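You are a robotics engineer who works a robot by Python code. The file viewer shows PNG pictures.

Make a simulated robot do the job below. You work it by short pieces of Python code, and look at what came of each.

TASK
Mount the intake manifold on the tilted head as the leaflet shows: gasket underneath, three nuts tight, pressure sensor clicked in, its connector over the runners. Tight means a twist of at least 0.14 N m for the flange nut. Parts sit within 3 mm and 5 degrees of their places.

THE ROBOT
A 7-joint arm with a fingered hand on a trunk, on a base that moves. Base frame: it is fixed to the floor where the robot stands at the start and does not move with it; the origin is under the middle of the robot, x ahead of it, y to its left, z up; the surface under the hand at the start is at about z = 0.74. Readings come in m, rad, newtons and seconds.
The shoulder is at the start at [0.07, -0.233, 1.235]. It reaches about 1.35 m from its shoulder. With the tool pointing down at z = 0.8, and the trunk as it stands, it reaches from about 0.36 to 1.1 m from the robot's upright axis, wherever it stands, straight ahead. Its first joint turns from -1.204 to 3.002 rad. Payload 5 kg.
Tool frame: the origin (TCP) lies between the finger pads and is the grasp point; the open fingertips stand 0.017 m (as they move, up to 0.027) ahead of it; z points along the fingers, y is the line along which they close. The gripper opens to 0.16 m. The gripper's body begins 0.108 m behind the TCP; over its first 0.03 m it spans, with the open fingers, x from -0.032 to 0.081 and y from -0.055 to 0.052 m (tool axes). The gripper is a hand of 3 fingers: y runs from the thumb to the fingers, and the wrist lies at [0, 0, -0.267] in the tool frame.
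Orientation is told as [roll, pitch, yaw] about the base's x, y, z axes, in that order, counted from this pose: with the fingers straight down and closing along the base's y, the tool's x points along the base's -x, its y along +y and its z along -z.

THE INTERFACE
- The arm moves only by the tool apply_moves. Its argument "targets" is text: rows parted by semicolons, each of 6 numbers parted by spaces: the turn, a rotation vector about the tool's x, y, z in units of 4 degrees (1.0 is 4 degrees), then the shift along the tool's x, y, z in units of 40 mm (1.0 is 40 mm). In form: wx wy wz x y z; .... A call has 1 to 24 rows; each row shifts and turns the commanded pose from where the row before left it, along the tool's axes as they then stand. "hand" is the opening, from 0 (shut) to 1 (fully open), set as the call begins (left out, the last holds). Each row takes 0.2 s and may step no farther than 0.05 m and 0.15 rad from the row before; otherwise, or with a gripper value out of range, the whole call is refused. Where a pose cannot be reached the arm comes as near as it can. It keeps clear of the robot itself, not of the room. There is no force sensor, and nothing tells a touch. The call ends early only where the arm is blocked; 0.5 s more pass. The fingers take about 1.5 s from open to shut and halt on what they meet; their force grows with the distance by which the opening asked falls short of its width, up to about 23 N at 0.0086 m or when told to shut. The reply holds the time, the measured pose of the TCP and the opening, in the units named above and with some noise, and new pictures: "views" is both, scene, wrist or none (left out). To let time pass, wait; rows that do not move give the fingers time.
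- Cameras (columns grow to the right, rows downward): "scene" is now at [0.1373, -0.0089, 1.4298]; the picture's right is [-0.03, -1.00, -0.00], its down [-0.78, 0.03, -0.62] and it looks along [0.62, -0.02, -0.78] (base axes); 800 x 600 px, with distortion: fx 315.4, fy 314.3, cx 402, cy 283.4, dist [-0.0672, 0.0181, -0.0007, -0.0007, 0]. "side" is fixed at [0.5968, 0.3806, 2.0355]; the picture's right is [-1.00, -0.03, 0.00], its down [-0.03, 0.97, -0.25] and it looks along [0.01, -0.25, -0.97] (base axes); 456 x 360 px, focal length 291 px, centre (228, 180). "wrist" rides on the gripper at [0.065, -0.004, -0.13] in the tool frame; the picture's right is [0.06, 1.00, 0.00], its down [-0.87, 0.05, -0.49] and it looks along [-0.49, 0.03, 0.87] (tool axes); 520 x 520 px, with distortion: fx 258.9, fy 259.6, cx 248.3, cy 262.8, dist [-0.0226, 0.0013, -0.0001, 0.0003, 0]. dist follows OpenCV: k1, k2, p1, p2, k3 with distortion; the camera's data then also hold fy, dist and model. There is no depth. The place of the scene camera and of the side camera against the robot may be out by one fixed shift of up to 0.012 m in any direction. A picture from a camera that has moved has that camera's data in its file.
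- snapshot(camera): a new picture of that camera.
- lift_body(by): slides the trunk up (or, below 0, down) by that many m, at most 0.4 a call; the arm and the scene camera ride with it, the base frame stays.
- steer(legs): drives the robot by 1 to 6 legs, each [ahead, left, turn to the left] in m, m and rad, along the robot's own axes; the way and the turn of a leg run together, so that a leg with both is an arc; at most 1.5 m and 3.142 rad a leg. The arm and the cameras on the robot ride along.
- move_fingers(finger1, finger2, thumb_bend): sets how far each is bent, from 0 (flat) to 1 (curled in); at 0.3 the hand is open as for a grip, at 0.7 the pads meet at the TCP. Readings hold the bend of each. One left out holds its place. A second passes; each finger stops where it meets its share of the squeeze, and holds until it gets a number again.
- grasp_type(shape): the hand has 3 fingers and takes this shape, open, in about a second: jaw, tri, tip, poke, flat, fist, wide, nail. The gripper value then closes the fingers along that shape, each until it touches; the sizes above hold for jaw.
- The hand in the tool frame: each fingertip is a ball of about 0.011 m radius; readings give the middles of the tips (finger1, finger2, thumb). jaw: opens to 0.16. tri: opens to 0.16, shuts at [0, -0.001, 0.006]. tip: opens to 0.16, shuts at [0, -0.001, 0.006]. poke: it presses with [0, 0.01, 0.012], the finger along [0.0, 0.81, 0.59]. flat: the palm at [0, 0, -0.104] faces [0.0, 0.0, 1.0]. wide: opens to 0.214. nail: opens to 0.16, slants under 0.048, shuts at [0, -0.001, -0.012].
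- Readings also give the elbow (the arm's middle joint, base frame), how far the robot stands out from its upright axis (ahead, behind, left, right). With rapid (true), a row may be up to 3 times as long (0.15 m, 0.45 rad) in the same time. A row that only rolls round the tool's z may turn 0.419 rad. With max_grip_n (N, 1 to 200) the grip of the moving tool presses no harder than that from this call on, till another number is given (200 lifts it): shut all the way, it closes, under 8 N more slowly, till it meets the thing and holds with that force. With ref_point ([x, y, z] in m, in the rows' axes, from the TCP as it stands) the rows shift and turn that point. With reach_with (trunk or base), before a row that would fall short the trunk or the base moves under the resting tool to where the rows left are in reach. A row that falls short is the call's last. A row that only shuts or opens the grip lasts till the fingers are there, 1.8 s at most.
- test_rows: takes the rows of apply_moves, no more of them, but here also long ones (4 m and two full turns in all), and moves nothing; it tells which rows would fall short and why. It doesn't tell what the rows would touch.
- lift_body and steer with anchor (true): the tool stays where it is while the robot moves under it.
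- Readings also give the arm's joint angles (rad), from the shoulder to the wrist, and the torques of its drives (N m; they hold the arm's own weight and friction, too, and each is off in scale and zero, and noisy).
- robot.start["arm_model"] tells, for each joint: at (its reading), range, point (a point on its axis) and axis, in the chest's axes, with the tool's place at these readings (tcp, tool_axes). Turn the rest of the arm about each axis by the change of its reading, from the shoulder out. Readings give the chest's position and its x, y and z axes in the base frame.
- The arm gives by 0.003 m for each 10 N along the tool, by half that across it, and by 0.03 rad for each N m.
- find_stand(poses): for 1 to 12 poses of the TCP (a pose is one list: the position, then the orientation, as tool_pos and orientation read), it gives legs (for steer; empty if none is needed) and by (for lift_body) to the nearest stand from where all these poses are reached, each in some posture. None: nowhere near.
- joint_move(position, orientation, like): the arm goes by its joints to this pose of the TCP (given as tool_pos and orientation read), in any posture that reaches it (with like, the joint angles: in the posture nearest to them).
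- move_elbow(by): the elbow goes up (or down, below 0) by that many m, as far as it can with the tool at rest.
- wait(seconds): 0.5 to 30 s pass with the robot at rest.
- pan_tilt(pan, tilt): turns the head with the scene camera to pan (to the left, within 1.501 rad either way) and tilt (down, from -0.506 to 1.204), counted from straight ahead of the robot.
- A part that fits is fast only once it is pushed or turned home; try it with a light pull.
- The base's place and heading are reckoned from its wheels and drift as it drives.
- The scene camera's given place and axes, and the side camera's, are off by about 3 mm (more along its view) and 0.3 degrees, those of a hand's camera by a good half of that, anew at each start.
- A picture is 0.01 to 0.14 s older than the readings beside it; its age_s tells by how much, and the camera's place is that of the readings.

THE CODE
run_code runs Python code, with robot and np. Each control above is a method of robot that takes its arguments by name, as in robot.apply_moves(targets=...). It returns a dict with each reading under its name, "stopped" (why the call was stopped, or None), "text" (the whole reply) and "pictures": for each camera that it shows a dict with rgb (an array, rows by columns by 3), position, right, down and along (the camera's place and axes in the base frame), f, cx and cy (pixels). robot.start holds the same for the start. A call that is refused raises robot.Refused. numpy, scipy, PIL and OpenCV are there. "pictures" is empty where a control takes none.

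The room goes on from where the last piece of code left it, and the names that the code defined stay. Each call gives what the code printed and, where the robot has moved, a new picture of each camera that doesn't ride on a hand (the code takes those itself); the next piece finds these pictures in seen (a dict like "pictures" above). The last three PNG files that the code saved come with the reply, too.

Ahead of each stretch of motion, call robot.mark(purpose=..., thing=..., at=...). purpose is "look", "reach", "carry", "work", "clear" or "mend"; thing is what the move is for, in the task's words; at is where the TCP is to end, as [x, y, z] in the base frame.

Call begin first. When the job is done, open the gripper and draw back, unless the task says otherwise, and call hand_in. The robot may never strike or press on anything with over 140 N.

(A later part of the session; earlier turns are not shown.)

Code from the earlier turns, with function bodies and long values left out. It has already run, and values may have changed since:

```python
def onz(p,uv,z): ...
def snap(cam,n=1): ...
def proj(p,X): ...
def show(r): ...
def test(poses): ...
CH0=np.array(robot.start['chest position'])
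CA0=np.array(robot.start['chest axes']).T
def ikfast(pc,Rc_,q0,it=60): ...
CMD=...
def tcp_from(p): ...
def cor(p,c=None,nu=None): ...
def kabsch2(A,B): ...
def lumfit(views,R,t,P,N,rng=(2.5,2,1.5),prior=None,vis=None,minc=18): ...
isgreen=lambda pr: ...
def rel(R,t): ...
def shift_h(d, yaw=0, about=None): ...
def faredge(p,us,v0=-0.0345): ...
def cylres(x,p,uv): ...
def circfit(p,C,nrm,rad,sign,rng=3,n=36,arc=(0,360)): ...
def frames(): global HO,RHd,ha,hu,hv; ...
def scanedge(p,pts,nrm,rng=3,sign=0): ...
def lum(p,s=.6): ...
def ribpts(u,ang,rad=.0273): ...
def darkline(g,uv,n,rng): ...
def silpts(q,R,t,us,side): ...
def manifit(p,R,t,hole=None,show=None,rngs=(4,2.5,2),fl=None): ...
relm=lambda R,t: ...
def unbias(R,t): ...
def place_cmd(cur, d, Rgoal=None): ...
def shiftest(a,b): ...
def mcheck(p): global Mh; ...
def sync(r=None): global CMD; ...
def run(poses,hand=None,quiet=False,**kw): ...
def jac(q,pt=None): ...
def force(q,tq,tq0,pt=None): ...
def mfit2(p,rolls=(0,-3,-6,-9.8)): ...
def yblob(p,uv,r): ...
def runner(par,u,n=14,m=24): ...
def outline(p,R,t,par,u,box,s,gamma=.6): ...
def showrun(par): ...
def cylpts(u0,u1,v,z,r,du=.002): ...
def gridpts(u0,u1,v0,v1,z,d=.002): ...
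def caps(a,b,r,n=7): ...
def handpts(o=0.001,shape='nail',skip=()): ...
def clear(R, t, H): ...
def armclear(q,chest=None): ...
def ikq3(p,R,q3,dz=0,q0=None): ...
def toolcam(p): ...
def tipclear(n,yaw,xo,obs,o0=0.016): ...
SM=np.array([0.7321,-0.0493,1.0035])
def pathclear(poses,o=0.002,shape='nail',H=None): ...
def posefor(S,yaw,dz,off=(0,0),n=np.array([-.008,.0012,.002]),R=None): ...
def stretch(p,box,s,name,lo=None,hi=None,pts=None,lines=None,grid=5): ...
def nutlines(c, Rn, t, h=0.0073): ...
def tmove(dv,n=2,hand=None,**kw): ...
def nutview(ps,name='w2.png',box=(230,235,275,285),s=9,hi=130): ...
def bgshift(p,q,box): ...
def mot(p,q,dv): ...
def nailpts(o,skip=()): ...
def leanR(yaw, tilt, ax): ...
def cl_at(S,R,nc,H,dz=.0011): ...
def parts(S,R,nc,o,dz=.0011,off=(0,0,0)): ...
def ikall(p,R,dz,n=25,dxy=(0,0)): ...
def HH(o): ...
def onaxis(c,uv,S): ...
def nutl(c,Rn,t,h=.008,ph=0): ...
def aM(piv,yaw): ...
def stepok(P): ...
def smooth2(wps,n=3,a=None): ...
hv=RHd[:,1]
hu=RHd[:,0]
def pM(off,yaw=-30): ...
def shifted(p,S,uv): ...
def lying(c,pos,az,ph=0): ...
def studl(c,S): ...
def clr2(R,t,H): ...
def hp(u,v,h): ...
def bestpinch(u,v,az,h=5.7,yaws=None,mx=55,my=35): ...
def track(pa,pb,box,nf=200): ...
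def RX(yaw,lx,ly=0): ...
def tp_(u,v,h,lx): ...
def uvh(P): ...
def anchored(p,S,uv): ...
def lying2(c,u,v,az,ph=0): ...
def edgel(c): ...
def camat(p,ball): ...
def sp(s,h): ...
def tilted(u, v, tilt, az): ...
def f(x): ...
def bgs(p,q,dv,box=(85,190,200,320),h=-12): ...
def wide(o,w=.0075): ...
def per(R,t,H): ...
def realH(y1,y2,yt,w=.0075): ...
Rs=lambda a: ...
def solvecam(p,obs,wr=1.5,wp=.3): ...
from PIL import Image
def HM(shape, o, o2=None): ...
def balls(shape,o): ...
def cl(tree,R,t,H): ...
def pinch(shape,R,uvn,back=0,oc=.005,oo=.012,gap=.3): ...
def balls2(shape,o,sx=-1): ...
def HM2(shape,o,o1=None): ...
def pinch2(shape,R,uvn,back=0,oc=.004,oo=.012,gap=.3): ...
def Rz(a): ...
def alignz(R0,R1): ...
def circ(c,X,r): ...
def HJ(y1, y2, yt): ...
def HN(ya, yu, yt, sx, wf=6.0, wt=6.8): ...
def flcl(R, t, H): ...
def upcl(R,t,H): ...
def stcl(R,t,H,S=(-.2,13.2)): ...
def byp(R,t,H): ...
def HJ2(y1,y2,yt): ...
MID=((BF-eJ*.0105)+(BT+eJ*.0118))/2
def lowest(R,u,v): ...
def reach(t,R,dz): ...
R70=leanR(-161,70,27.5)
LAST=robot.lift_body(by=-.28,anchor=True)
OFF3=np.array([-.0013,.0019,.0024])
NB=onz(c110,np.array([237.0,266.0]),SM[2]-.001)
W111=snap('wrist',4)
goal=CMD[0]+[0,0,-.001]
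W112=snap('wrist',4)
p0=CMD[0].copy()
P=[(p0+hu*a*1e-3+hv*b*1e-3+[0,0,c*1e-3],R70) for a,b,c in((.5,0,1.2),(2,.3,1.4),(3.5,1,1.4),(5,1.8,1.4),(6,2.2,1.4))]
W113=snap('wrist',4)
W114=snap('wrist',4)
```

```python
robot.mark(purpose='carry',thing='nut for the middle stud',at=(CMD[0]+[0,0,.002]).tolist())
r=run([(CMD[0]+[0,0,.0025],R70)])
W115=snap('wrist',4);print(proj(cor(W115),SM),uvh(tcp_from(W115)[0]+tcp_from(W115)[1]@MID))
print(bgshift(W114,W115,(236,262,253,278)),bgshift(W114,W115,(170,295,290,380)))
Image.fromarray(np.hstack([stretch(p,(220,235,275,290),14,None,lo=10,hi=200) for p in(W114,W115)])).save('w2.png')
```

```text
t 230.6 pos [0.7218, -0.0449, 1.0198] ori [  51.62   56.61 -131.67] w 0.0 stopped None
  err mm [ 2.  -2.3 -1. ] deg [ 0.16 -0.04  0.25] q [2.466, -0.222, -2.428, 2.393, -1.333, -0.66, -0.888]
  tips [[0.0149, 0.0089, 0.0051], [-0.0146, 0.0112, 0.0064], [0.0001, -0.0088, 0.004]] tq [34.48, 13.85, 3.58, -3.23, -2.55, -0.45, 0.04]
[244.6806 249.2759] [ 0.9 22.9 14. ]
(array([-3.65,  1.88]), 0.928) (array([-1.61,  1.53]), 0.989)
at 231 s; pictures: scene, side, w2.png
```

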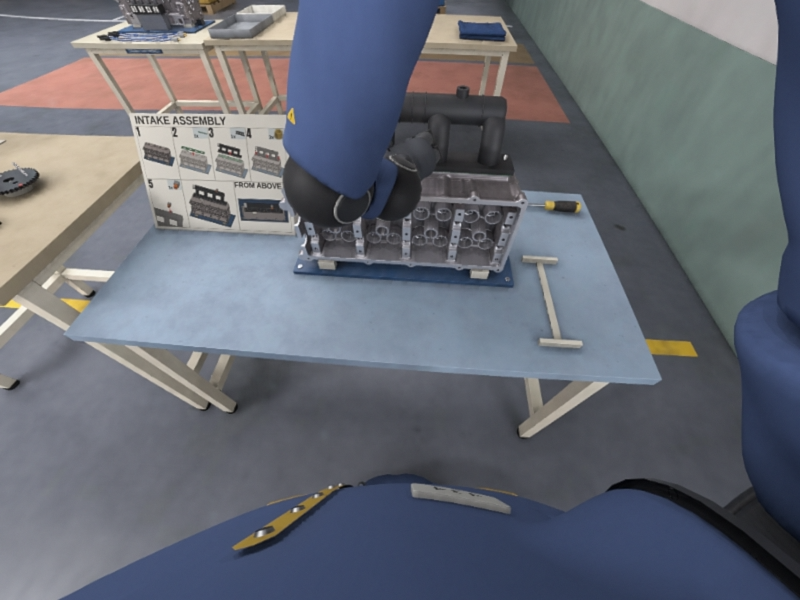

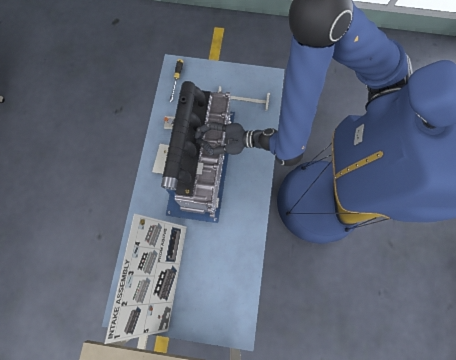

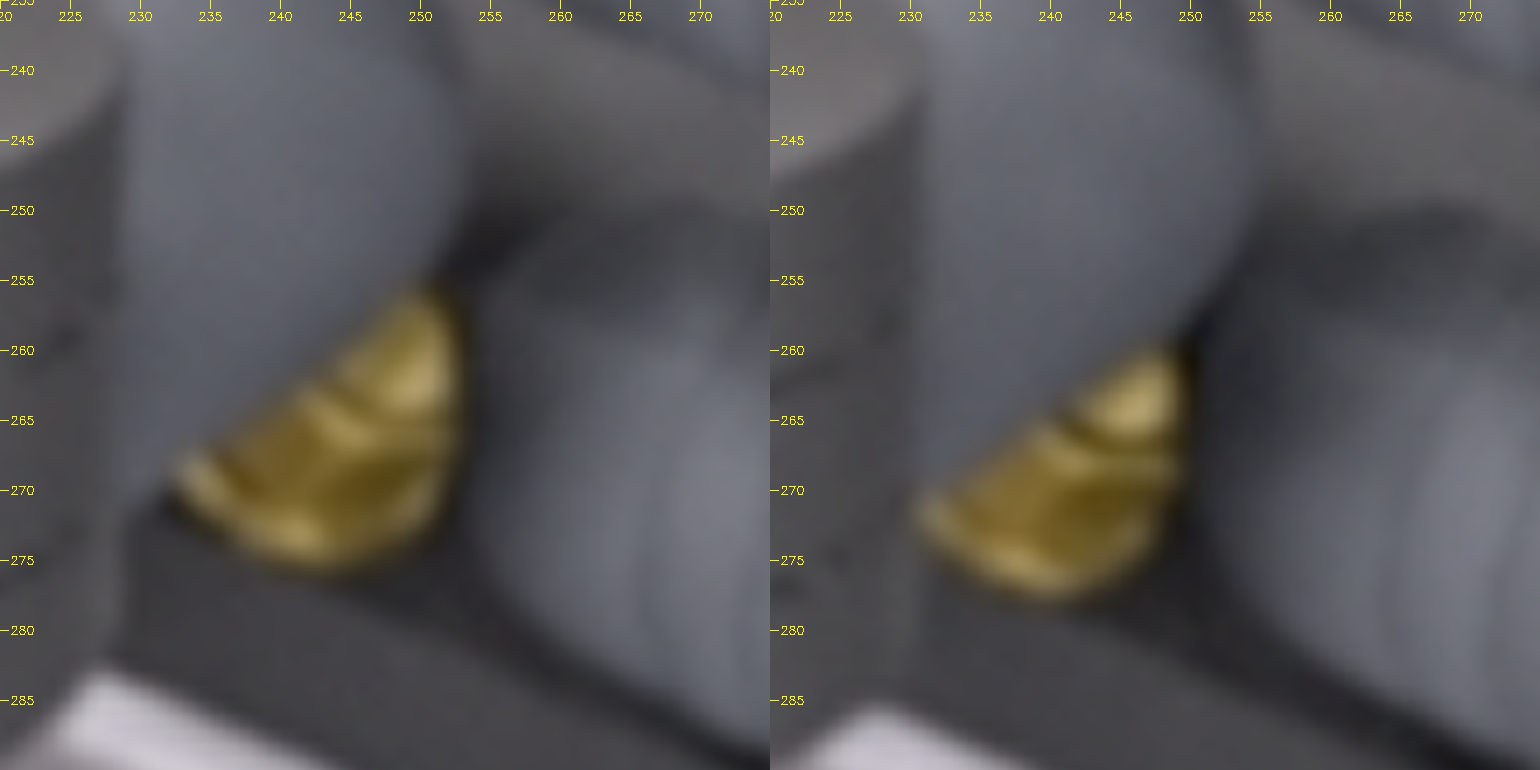

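```python
res=[]
for sx in(1,-1):
  CM=np.array([7.5*sx,0,-.7])*1e-3
  Hc=HN(11.6,8.5,12.3,sx,7.3,7.5);Hr=HN(13,13,14,sx,7.3,7.5)
  for tilt in (range(32,50,2) if sx==1 else range(50,82,4)):
    for ax in(-6,0,6):
      for dy in np.arange(-15,15.1,1.5):
        R=leanR(-186.45+dy,tilt,-ax*sx)
        tM=hp(-.2,13.2+1,9+5.5-1.5)-R@CM
        m1=upcl(R,tM,Hr);m2=flcl(R,tM,Hc)
        if m1[0]>-.5 and m2[0]>-2.5: res.append((sx,tilt,ax,float(dy),m1,m2,[flcl(R,hp(0,v+1,5.5)-R@CM,Hc) for v in(21.3,25.5)]))
for sx in(1,-1):
  for ax in(-6,0,6):
    for x in sorted([x for x in res if x[0]==sx and x[2]==ax],key=lambda x:-min(x[4][0],x[5][0]+.5))[:4]:print(x)
```

```text
(1, 40, -6, -3.0, (2.0, 3), (1.3, 1), [(-0.4, 2), (2.4, 2)])
(1, 40, -6, -4.5, (1.4, 4), (1.4, 1), [(-0.6, 2), (2.1, 2)])
(1, 38, -6, -3.0, (1.3, 3), (2.0, 1), [(-0.1, 2), (2.6, 2)])
(1, 38, -6, -4.5, (1.2, 4), (2.0, 1), [(-0.3, 2), (2.4, 2)])
(1, 40, 0, -6.0, (1.9, 4), (1.1, 1), [(0.0, 2), (2.7, 2)])
(1, 38, 0, -6.0, (1.5, 3), (1.8, 1), [(0.4, 2), (2.9, 2)])
(1, 40, 0, -4.5, (1.2, 3), (1.1, 1), [(0.2, 2), (2.9, 2)])
(1, 42, 0, -7.5, (1.1, 4), (0.5, 1), [(-0.5, 2), (2.1, 1)])
(1, 40, 6, -9.0, (1.4, 4), (1.0, 1), [(0.6, 2), (3.0, 1)])
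(1, 40, 6, -7.5, (1.3, 3), (1.0, 1), [(0.8, 2), (3.0, 1)])
(1, 38, 6, -9.0, (1.0, 4), (1.7, 1), [(0.9, 2), (3.3, 2)])
(1, 38, 6, -7.5, (0.8, 3), (1.7, 1), [(1.1, 2), (3.4, 2)])
(-1, 62, -6, -7.5, (1.0, 6), (-0.3, 0), [(-4.8, 0), (1.5, 0)])
(-1, 62, -6, -9.0, (0.1, 4), (-0.3, 0), [(-1.8, 0), (1.5, 0)])
(-1, 62, -6, -6.0, (0.0, 6), (-0.3, 0), [(-4.8, 0), (1.4, 0)])
(-1, 66, -6, -10.5, (0.1, 4), (-0.8, 0), [(-5.2, 0), (1.3, 0)])
(-1, 62, 0, -3.0, (0.8, 4), (0.2, 0), [(-4.3, 0), (1.9, 0)])
(-1, 62, 0, -1.5, (1.0, 6), (0.2, 0), [(-4.3, 0), (1.8, 0)])
(-1, 66, 0, -4.5, (0.6, 4), (-0.3, 0), [(-4.7, 0), (1.7, 0)])
(-1, 66, 0, -3.0, (1.7, 4), (-0.3, 0), [(-4.7, 0), (1.5, 0)])
(-1, 62, 6, 3.0, (1.8, 4), (0.8, 0), [(-3.7, 0), (1.7, 0)])
(-1, 62, 6, 4.5, (1.5, 6), (0.8, 0), [(-3.7, 0), (1.6, 0)])
(-1, 66, 6, 1.5, (1.3, 4), (0.3, 0), [(-4.1, 0), (1.5, 0)])
(-1, 66, 6, 3.0, (2.4, 4), (0.3, 0), [(-4.1, 0), (1.3, 0)])
at 231 s; pictures: none, as the robot has not moved
```

```python
Rb=leanR(-192,39,0)
CMb=np.array([7.5,0,-.7])*1e-3
tb=hp(1,23.5,5.5)-Rb@CMb
qn=np.array(LAST['joint angles'])
p0=CMD[0].copy()
w2=tb+hv*.036+[0,0,.036]+OFF3
P=smooth2([(p0+hv*.006+[0,0,.014],R70),(w2,Rb)],6)
H=HJ2(16,16,18)
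print(len(P),[(upcl(R,p-OFF3,H),flcl(R,p-OFF3,H)) for p,R in P])
print('open',upcl(Rb,w2-OFF3,HJ2(91,91,92)),flcl(Rb,w2-OFF3,HJ2(91,91,92)))
q=qn.copy()
for p,R in P+[(tb+OFF3,Rb)]:
    q,e=ikfast(CA0.T@(p-CH0-[0,0,-.08]),CA0.T@R,q);print(q.round(2),round(float(np.linalg.norm(e)),4))
r=test(P+[(tb+OFF3,Rb)])
```

```text
8 [((10.9, 2), (13.1, 2)), ((16.0, 2), (15.9, 2)), ((23.6, 2), (17.4, 2)), ((30.6, 2), (22.7, 2)), ((33.2, 1), (28.1, 2)), ((34.3, 1), (30.3, 0)), ((34.4, 1), (30.2, 0)), ((34.4, 1), (30.1, 0))]
open (37.1, 2) (26.9, 2)
[ 2.49 -0.2  -2.41  2.4  -1.32 -0.64 -0.92] 0.0
[ 2.5  -0.16 -2.37  2.4  -1.29 -0.58 -0.94] 0.0
[ 2.51 -0.07 -2.3   2.39 -1.25 -0.47 -0.97] 0.0
[ 2.51  0.02 -2.25  2.37 -1.22 -0.37 -0.99] 0.0
[ 2.5   0.1  -2.2   2.35 -1.2  -0.27 -1.  ] 0.0
[ 2.48  0.18 -2.16  2.32 -1.18 -0.18 -1.01] 0.0
[ 2.46  0.22 -2.13  2.3  -1.18 -0.13 -1.01] 0.0
[ 2.45  0.24 -2.13  2.29 -1.17 -0.11 -1.01] 0.0
[ 2.37  0.24 -2.16  2.23 -1.17 -0.19 -1.06] 0.0
every row is in reach
fingertips at the last pose, as now bent (base frame): [[0.729, -0.06, 1.001], [0.707, -0.057, 0.981], [0.721, -0.04, 0.992]]
at 231 s; pictures: scene, side
```

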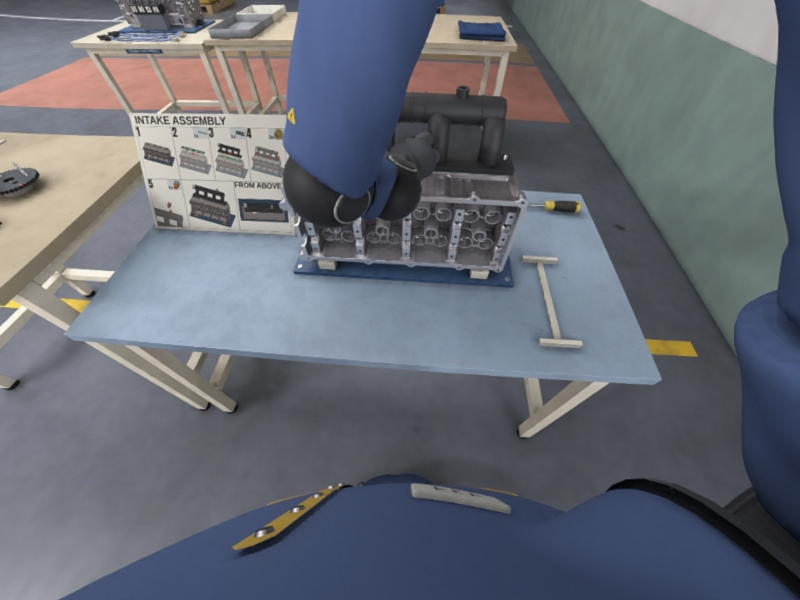

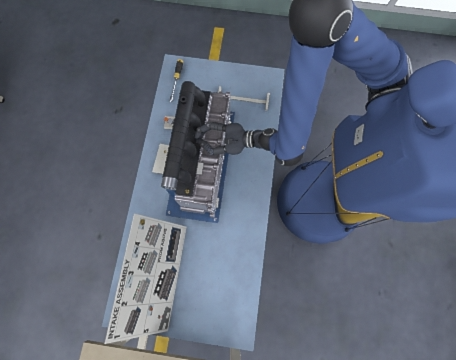

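```python
robot.mark(purpose='mend',thing='nut for the middle stud',at=w2.tolist())
r=run(P,max_grip_n=200)
LAST=robot.grasp_type(shape='nail');show(LAST)
W116=snap('wrist',4);c=cor(W116);uv=proj(c,SM);print(uv,uvh(c['position']))
Image.fromarray(W116['rgb']).resize((1040,1040),Image.LANCZOS).save('w.png')
stretch(W116,(int(uv[0])-20,int(uv[1])-12,int(uv[0])+20,int(uv[1])+28),22,'w2.png',lo=10,hi=200)
```

```text
t 232.7 pos [0.6802, -0.0442, 1.0299] ori [ -0.4   39.48 168.11] w 0.0 stopped None
  err mm [ 0.8 -1.9 -3.6] deg [ 0.21 -0.53  0.36] q [2.496, 0.209, -2.171, 2.307, -1.115, -0.117, -0.991]
  tips [[0.0157, 0.0053, 0.0049], [-0.015, 0.0049, 0.0039], [-0.0006, -0.0046, 0.0021]] tq [34.74, 4.33, 9.79, -8.13, -1.06, -0.88, 0.06]
t 233.6 pos [0.6794, -0.0434, 1.0314] ori [ -0.4   39.48 168.22] w 0.1599 stopped None
  err mm [ 0.  -1.1 -2.1] deg [ 0.21 -0.53  0.47] q [2.494, 0.209, -2.171, 2.306, -1.115, -0.117, -0.991]
  tips [[0.0155, 0.0843, 0.0088], [-0.0158, 0.0878, 0.0082], [0.0004, -0.0877, 0.007]] tq [35.38, 3.28, 10.2, -7.98, -1.15, -0.89, 0.08]
[242.3669 183.0653] [ -5.   99.1 177.6]
at 234 s; pictures: scene, side, w.png, w2.png
```

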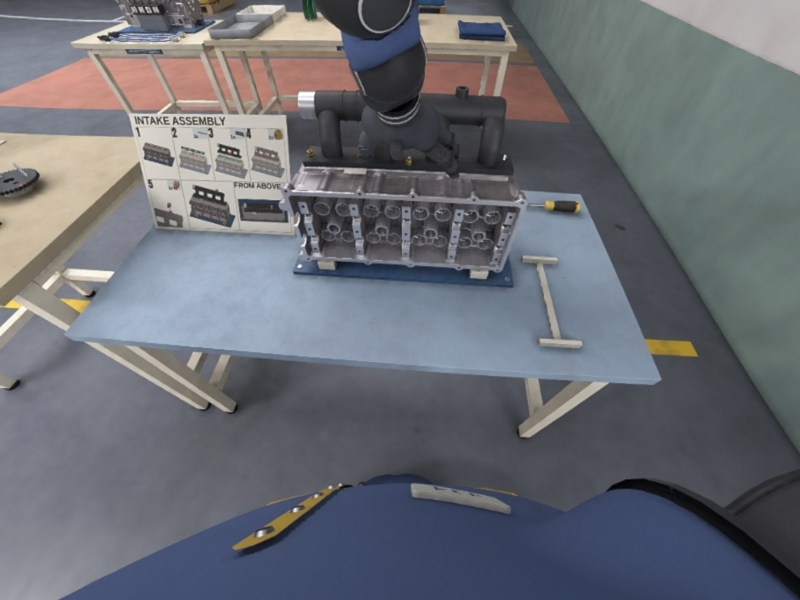

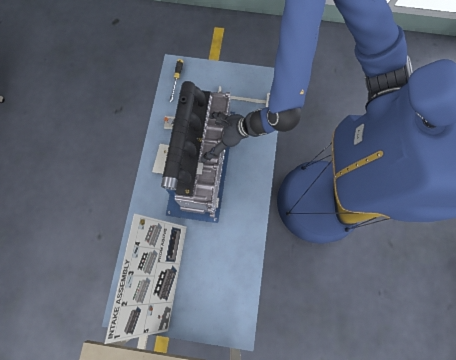

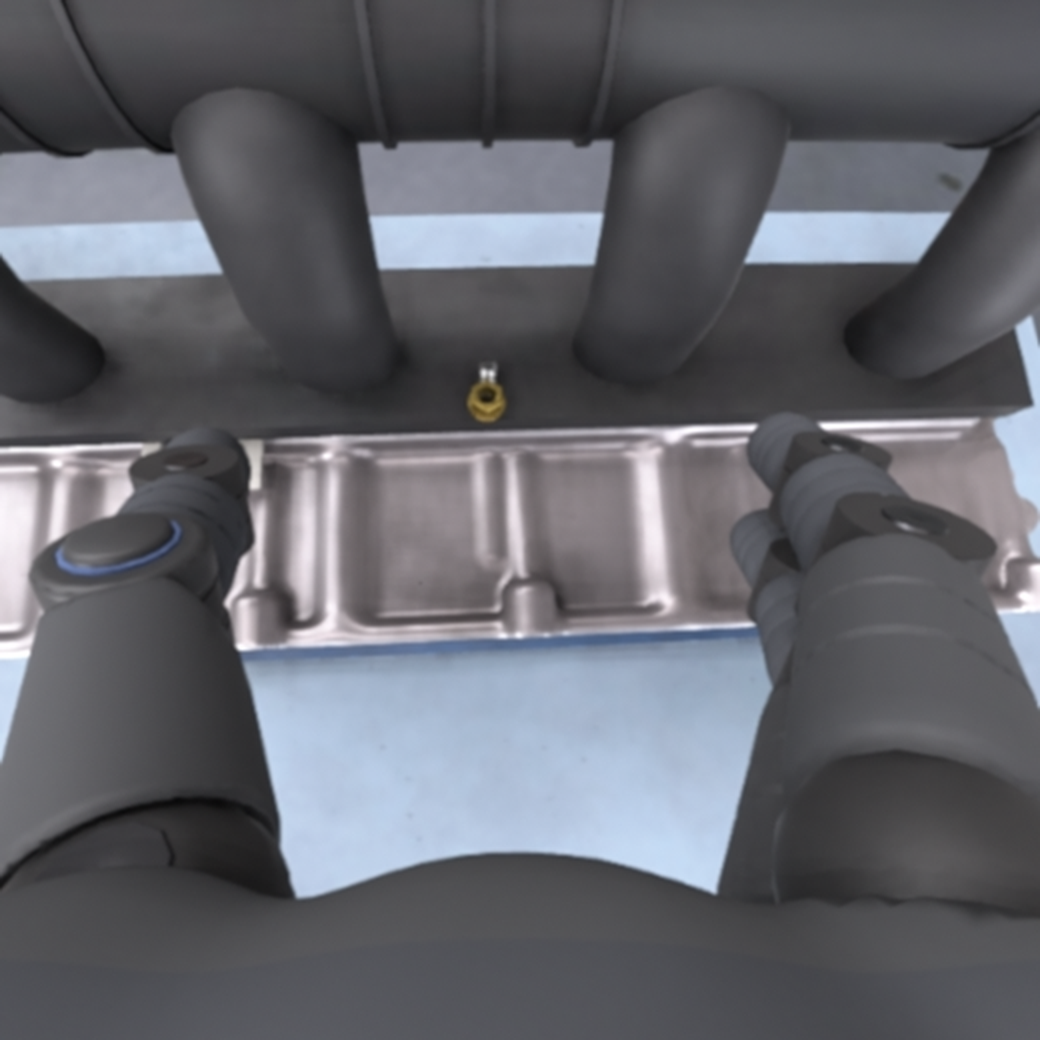

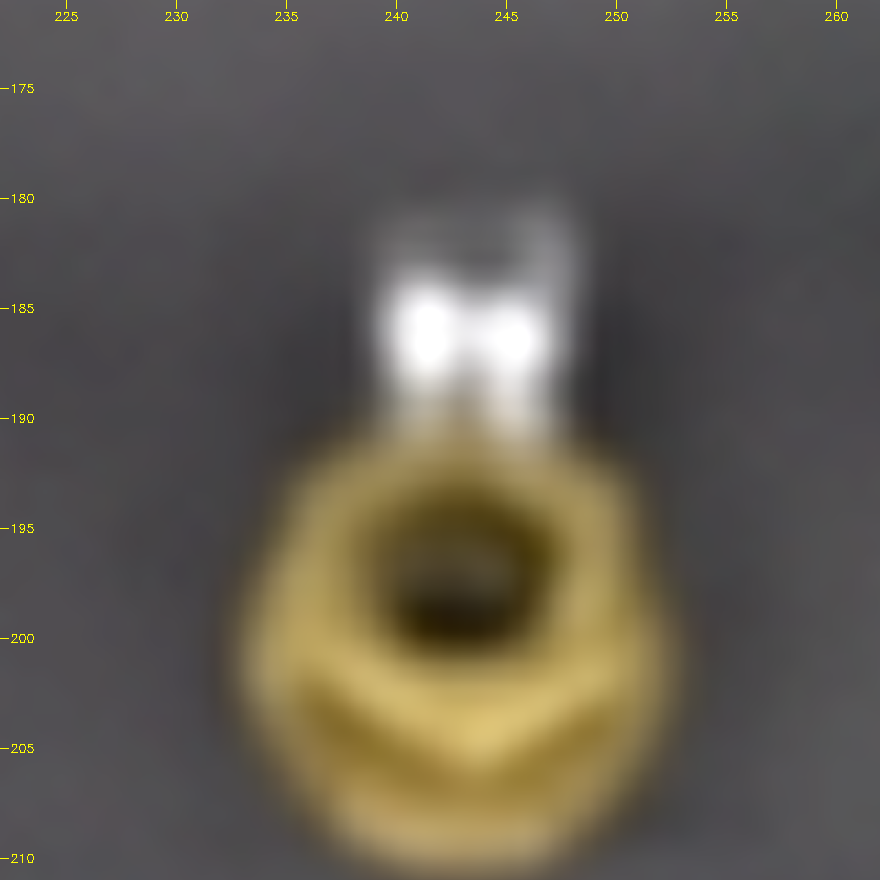

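```python
c116,tp,Rt=anchored(W116,SM,(243.6,183.0))
NB=onz(c116,np.array([243.0,197.0]),SM[2]-.001);nb=uvh(NB);print(nb,'off',((CMD[0]-tp)*1e3).round(1))
OFF3=np.array([-.001,.002,.0024])
tb=hp(nb[0],nb[1]+.7,5.3)-Rb@CMb
hov=tb+OFF3+[0,0,.009]+hv*.0015
P=smooth2([(hov+hv*.016+[0,0,.014],Rb),(hov,Rb)],11,a=.45)
for i,(p,R) in enumerate(P):
    o=max(9,160-160*(i+1)*.2/1.6);H=HN(o/2+10.5,o/2+10.5,o/2+11.8,1,7.3,7.5) if o<48 else HJ2(o/2+10.5,o/2+10.5,o/2+11.8);print(round(o),upcl(R,p-OFF3,H),flcl(R,p-OFF3,H),end=' | ')
robot.mark(purpose='reach',thing='nut for the middle stud',at=hov.tolist())
r=run(P,hand=.009/.16)
W117=snap('wrist',4);c=cor(W117);print(proj(c,SM),proj(c,NB))
Image.fromarray(W117['rgb']).resize((1040,1040),Image.LANCZOS).save('w.png')
stretch(W117,(205,195,295,285),10,'w2.png',lo=10,hi=200)
```

```text
[-1.  23.2  7.6] off [-0.1  1.5  2.7]
140 (32.2, 2) (26.7, 2) | 120 (27.1, 2) (25.4, 2) | 100 (21.8, 2) (22.2, 2) | 80 (17.1, 1) (18.0, 2) | 60 (12.3, 1) (12.9, 2) | 40 (23.6, 0) (25.4, 2) | 20 (20.4, 4) (20.2, 2) | 9 (17.3, 3) (15.5, 2) | 9 (14.0, 3) (11.6, 2) | 9 (12.4, 3) (9.6, 2) | 9 (11.5, 3) (8.6, 2) | t 238.6 pos [0.7142, -0.0458, 1.0051] ori [ -0.34  39.3  167.65] w 0.0085 stopped None
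  err mm [ 0.4 -1.8 -1.2] deg [ 0.2  -0.35 -0.14] q [2.426, 0.206, -2.21, 2.241, -1.107, -0.168, -1.038]
  tips [[0.0153, 0.0146, -0.012], [-0.0143, 0.0152, -0.0114], [0.0001, -0.0159, -0.0126]] tq [38.05, 3.25, 10.94, -7.56, -1.05, -0.85, 0.12]
[250.4047 217.0313] [249.8351 234.2656]
at 239 s; pictures: scene, side, w.png, w2.png
```

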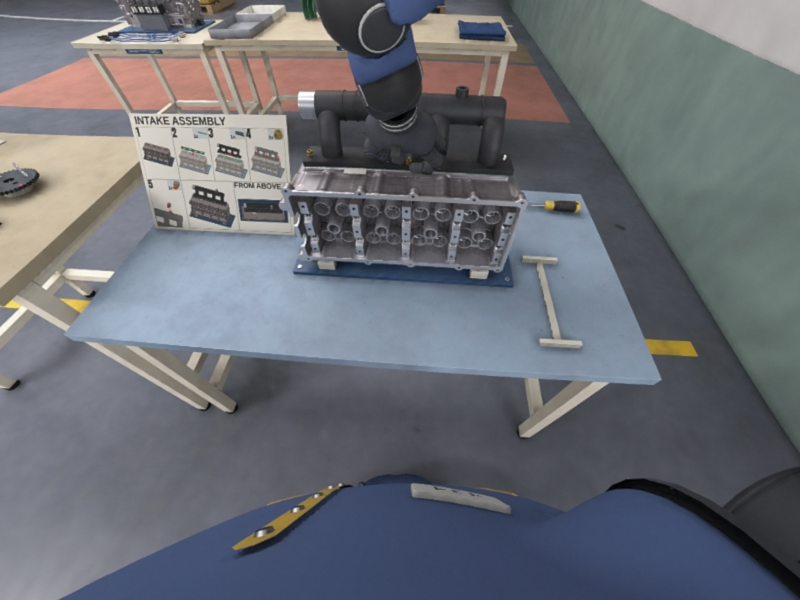

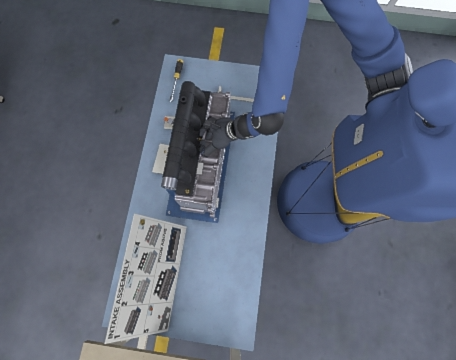

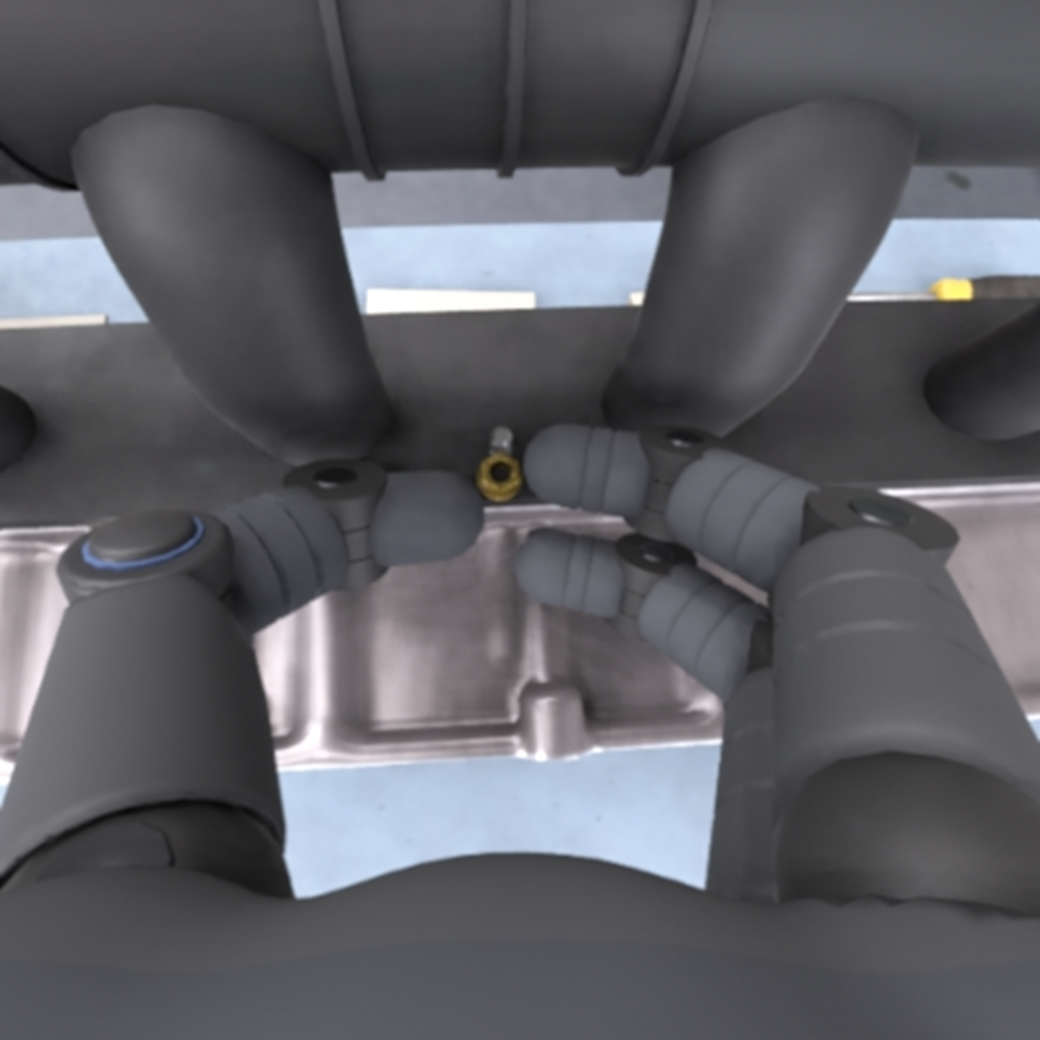

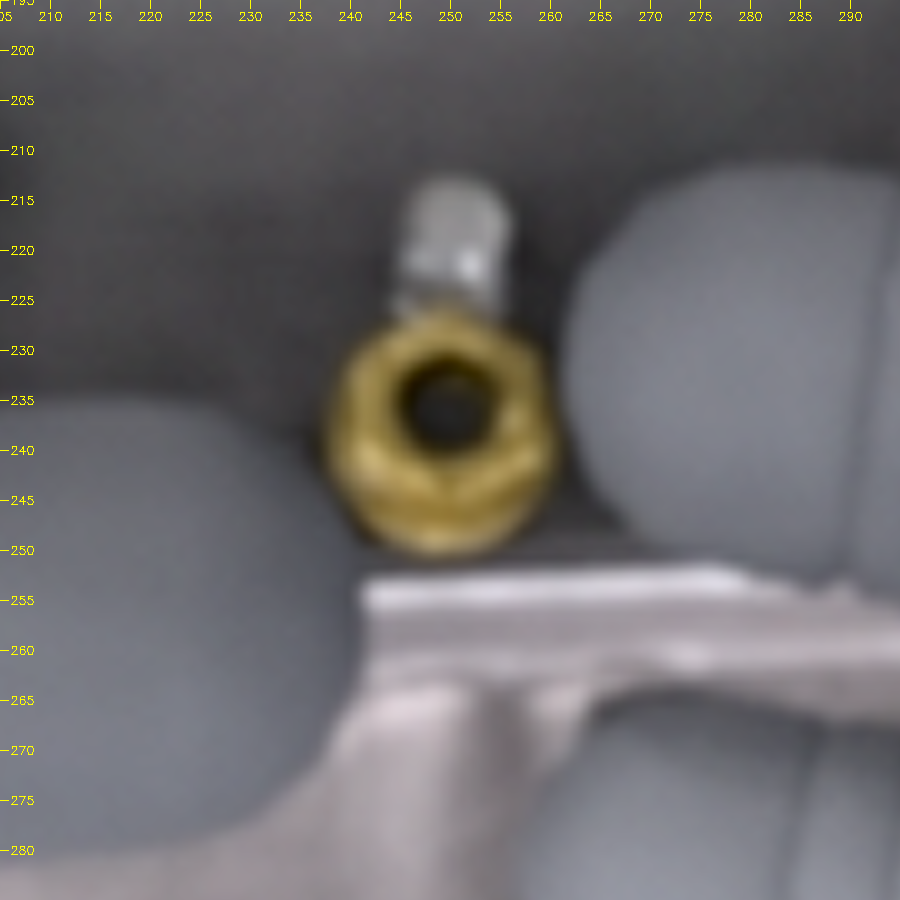

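```python
CMb=np.array([7.5,0,-1.5])*1e-3
c117,tp,Rt=anchored(W117,SM,(250.5,217.3))
NB=onz(c117,np.array([249.7,235.2]),SM[2]-.001);nb=uvh(NB);print(nb,'off',((CMD[0]-tp)*1e3).round(1),'pinch now',uvh(tp+Rt@CMb))
t117=toolcam(W117)
print('px of pinch pt',proj(t117,CMb),'balls',(onz(t117,np.array([241.7-22.8,258]),-.013)*1e3).round(1),(onz(t117,np.array([261.2+21,232.5]),-.012)*1e3).round(1))
CMb[1]=.0003
d=hp(nb[0],nb[1]+.5,4.9)-(tp+Rt@CMb);print(d*1e3)
H=HN(15,15,16,1,7.5,7.5);print(flcl(Rt,tp+d,H),upcl(Rt,tp+d,H),stcl(Rt,tp+d,H))
p0=CMD[0].copy()
r=run([(p0+d*np.array([a,a,b]),Rb) for a,b in((.6,.2),(1,.55),(1,.85),(1,1))])
W118=snap('wrist',4);c=cor(W118);print(proj(c,SM),proj(c,NB),uvh(tcp_from(W118)[0]+tcp_from(W118)[1]@CMb))
stretch(W118,(215,200,285,270),12,'w2.png',lo=10,hi=200,pts=[proj(t117,CMb)])
```

```text
[-1.2 23.6  7.6] off [-0.5  1.3  1.9] pinch now [-1.6 26.5 15.5]
px of pinch pt [249.6333 236.5055] balls [ -0.4 -15.5 -13. ] [ 15.2  15.6 -12. ]
[  2.4009  -0.4176 -10.5624]
(-0.2, 2) (8.7, 3) (6.2, 0)
t 240.0 pos [0.7166, -0.0454, 0.994] ori [ -0.4   39.25 167.82] w 0.0087 stopped None
  err mm [ 0.4 -0.9 -1.8] deg [ 0.25 -0.31  0.07] q [2.409, 0.201, -2.215, 2.241, -1.105, -0.187, -1.035]
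  tips [[0.0153, 0.0146, -0.012], [-0.0143, 0.0152, -0.0114], [-0.0003, -0.0166, -0.0139]] tq [38.19, 3.93, 9.71, -8.8, -1.77, -1.24, 0.1]
[249.5497 213.6669] [248.6703 233.0338] [-0.3 24.6  4.2]
at 240 s; pictures: scene, side, w2.png
```

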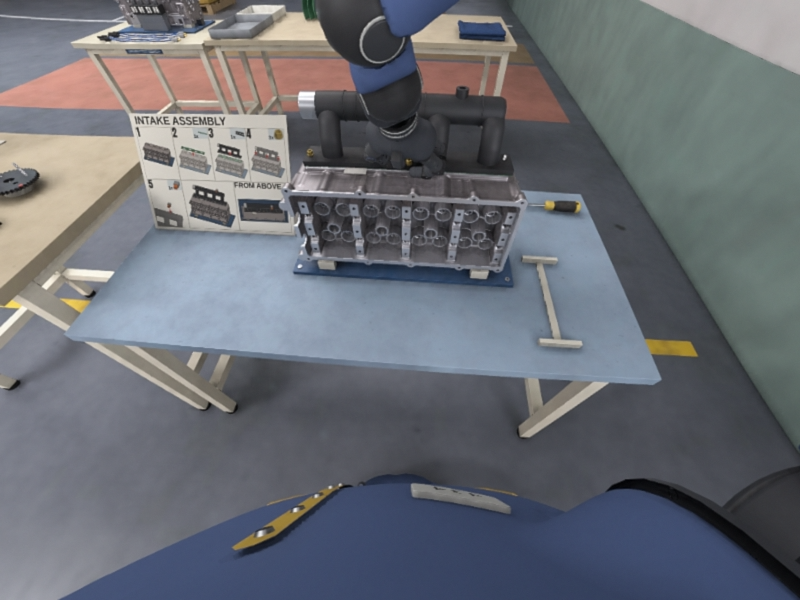

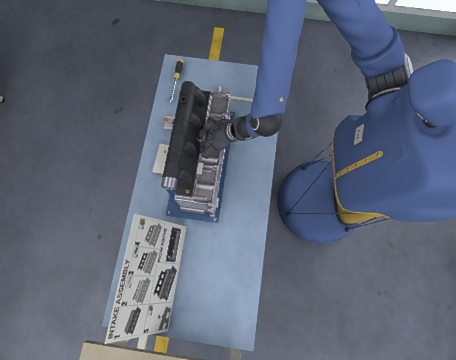

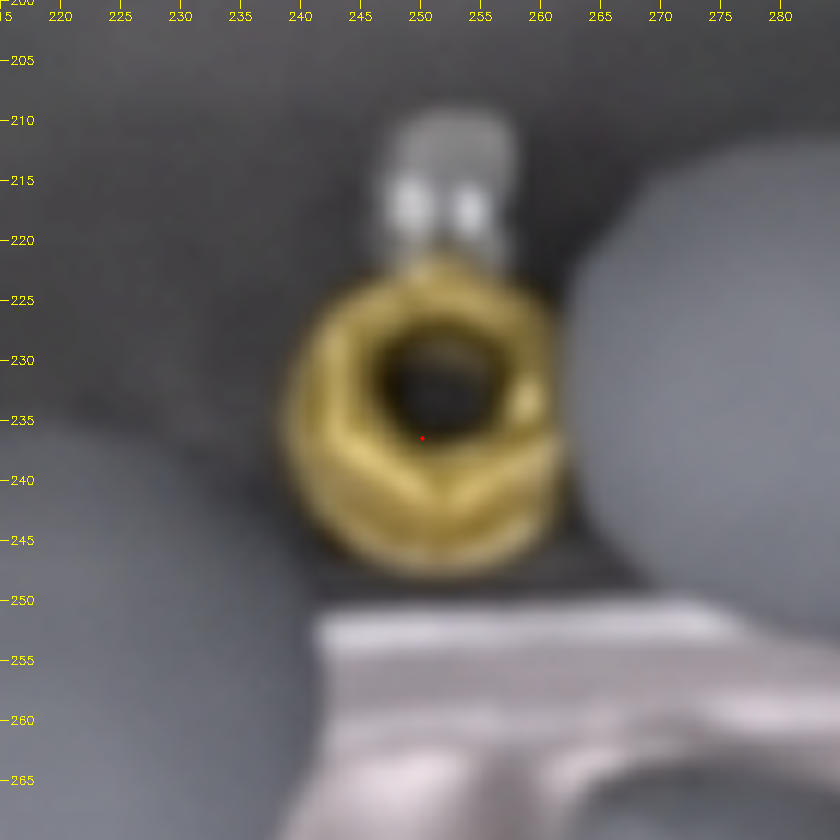

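```python
c118,tp,Rt=anchored(W118,SM,(252.8,213.3))
NB=onz(c118,np.array([251.8,231.7]),SM[2]-.001);print(uvh(NB),'pinch',uvh(tp+Rt@CMb),'off',((CMD[0]-tp)*1e3).round(1))
T=lambda P:(Rt.T@(P-tp)*1e3).round(1)
for u in(-10,-15,-20,-30,-40):print(u,T(hp(u,28.4,-.4)))
print('nut top',T(NB),'nut mid',T(NB-[0,0,.004]))
L=[(proj(c118,np.array([hp(u,v,h) for u in(-90,90)])),col) for v,h,col in((28.4,-.4,(255,0,255)),(28.4,-12,(0,255,255)),(-34,-.4,(255,255,0)))]
stretch(W118,(130,130,380,290),6,'w.png',lo=10,hi=160,lines=L,grid=10)
print(bgshift(W117,W118,(140,225,195,275)),bgshift(W117,W118,(190,240,235,275)),bgshift(W117,W118,(270,215,340,250)),bgshift(W117,W118,(265,268,340,305)))
```

```text
[-1.2 23.   7.6] pinch [-2.  24.7  4.2] off [0.  0.4 2.5]
-10 [ 1.1 -7.2 -0.7]
-15 [  0.7 -12.2  -1. ]
-20 [  0.3 -17.2  -1.2]
-30 [ -0.5 -27.2  -1.8]
-40 [ -1.3 -37.1  -2.3]
nut top [11.   0.9 -3. ] nut mid [8.5 1.  0.1]
(array([-0.33, -0.15]), 0.963) (array([0.02, 0.72]), 0.99) (array([0.16, 0.36]), 0.989) (array([0.25, 0.11]), 0.974)
at 240 s; pictures: w.png
```

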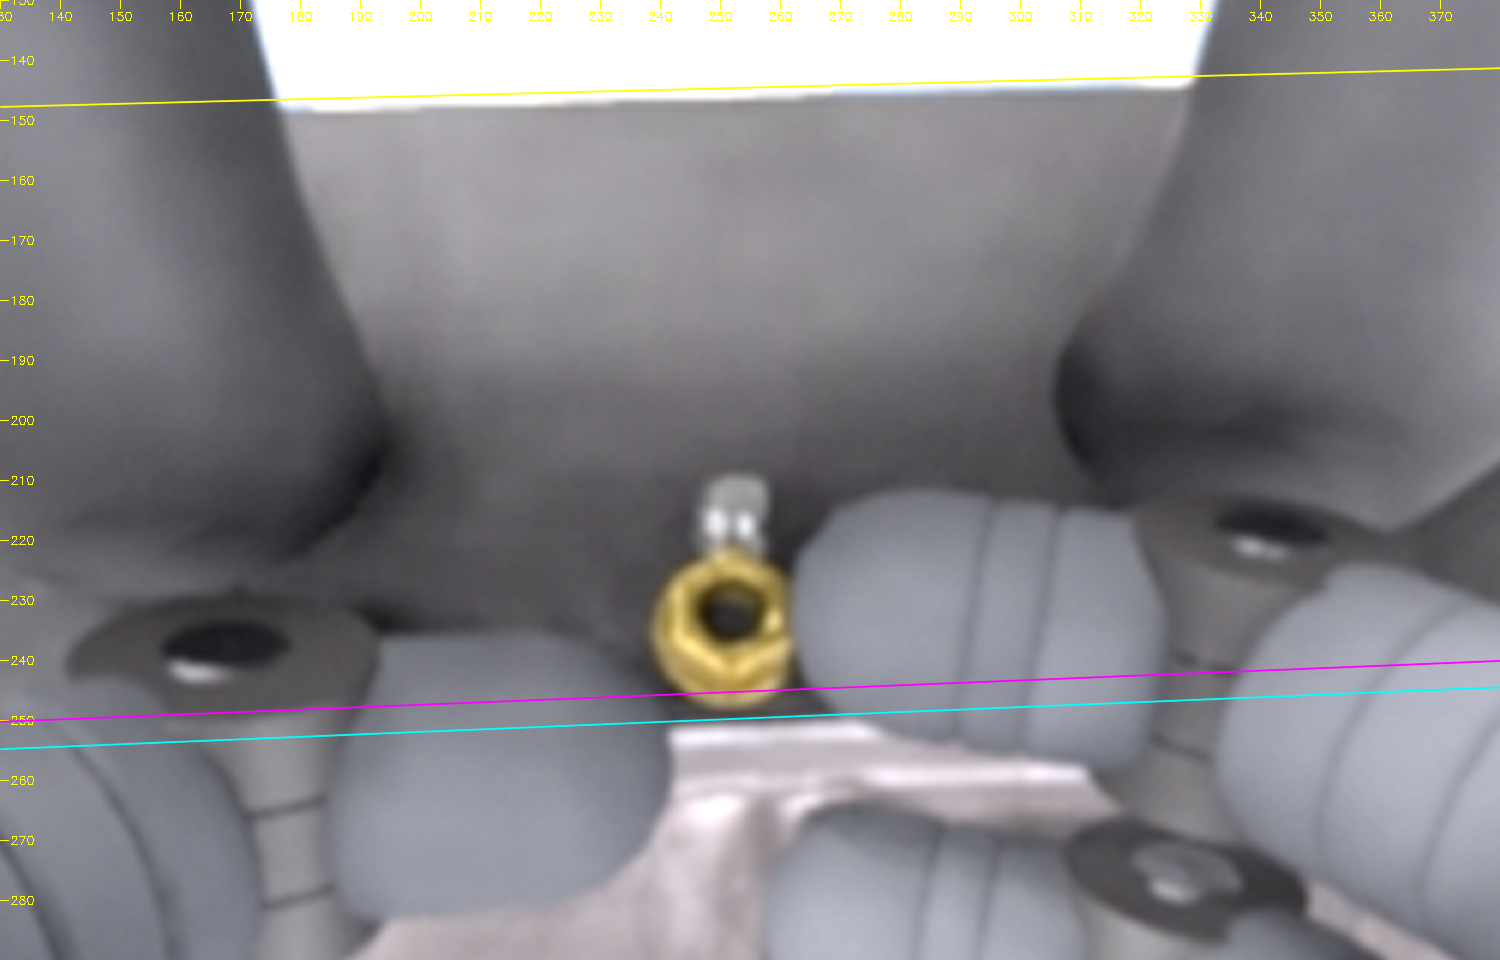

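```python
CMb=np.array([7.5,.3,-.8])*1e-3
goal=CMD[0]+[0,0,.0013]-hv*.0006
r=run([(goal,Rb)]*2)
W119=snap('wrist',4);c=cor(W119);print(proj(c,SM),proj(c,NB),uvh(tcp_from(W119)[0]+tcp_from(W119)[1]@CMb))
stretch(W119,(215,200,285,270),12,'w2.png',lo=10,hi=200,pts=[proj(t117,CMb)])
```

```text
t 240.7 pos [0.7179, -0.0445, 0.9938] ori [ -0.52  39.3  167.7 ] w 0.0086 stopped None
  err mm [ 1.1  0.  -3.3] deg [ 0.33 -0.38  0.03] q [2.41, 0.202, -2.215, 2.238, -1.105, -0.185, -1.037]
  tips [[0.0153, 0.0146, -0.012], [-0.0143, 0.0152, -0.0114], [-0.0003, -0.0163, -0.0122]] tq [37.19, 4.55, 10.04, -6.49, -1.25, -0.41, 0.07]
[251.6638 217.9243] [250.6899 236.1281] [-1.4 22.4  5.7]
at 241 s; pictures: scene, side, w2.png
```

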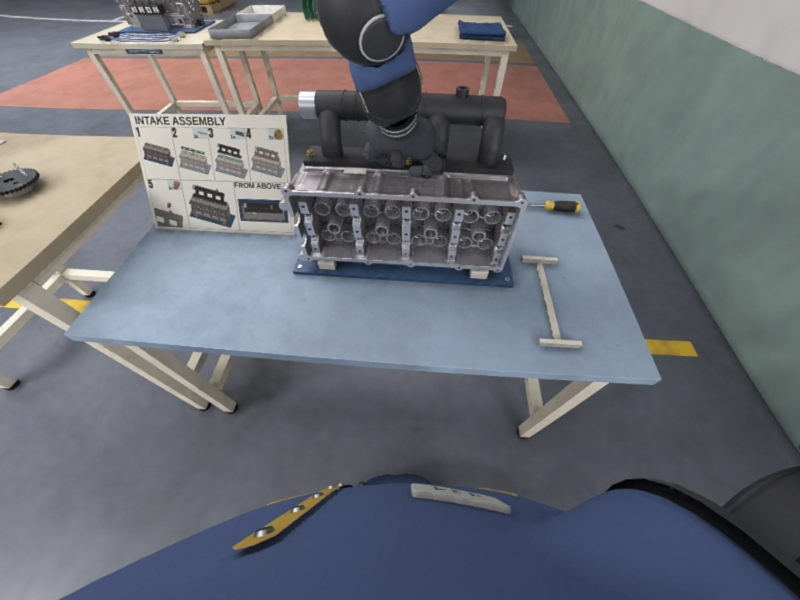

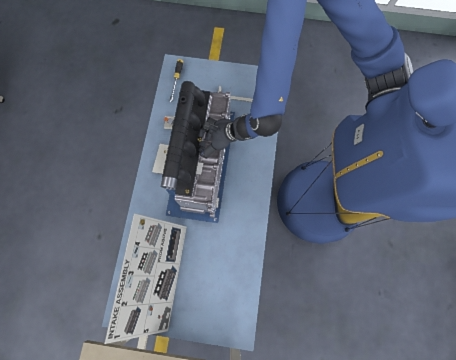

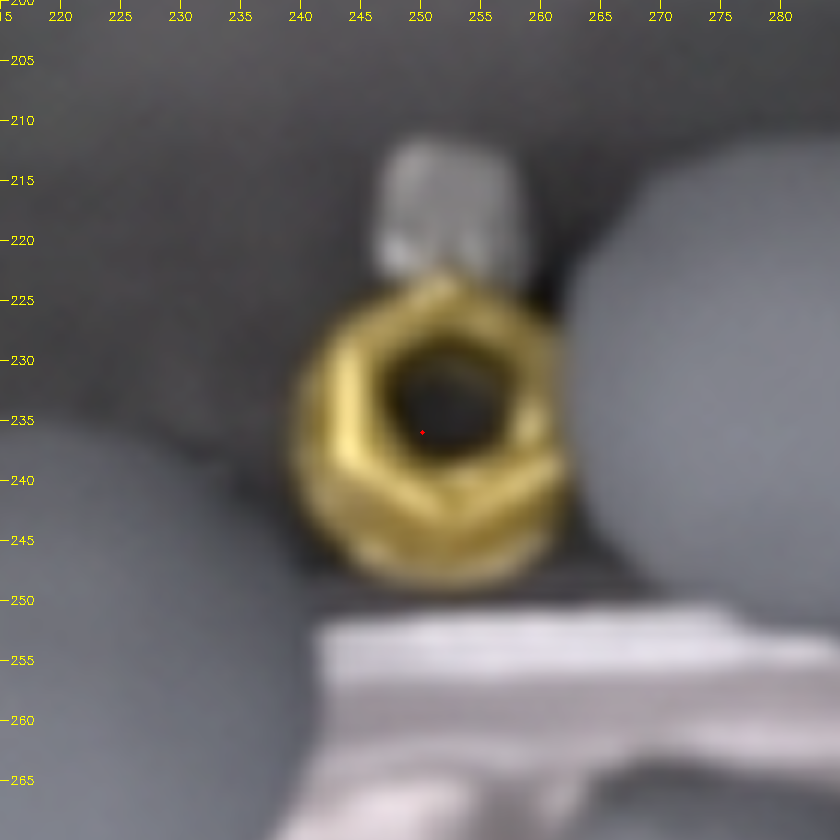

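```python
r=run([(CMD[0].copy(),Rb)],hand=0,max_grip_n=4)
W120=snap('wrist',4);c=cor(W120);print(proj(c,SM),proj(c,NB),uvh(tcp_from(W120)[0]+tcp_from(W120)[1]@CMb))
stretch(W120,(215,200,285,270),12,'w2.png',lo=10,hi=200,pts=[proj(t117,CMb)])
```

```text
t 241.5 pos [0.7178, -0.045, 0.9935] ori [ -0.52  39.3  167.7 ] w 0.0011 stopped None
  err mm [ 1.  -0.5 -3.6] deg [ 0.33 -0.38  0.03] q [2.41, 0.201, -2.215, 2.238, -1.105, -0.185, -1.037]
  tips [[0.0147, 0.0122, -0.0107], [-0.0148, 0.008, -0.0121], [-0.0001, -0.0126, -0.0146]] tq [38.06, 3.18, 10.76, -6.84, -0.85, -0.71, 0.15]
[250.6518 217.7748] [249.6885 236.0233] [-0.8 22.4  5.4]
at 242 s; pictures: scene, side, w2.png
```

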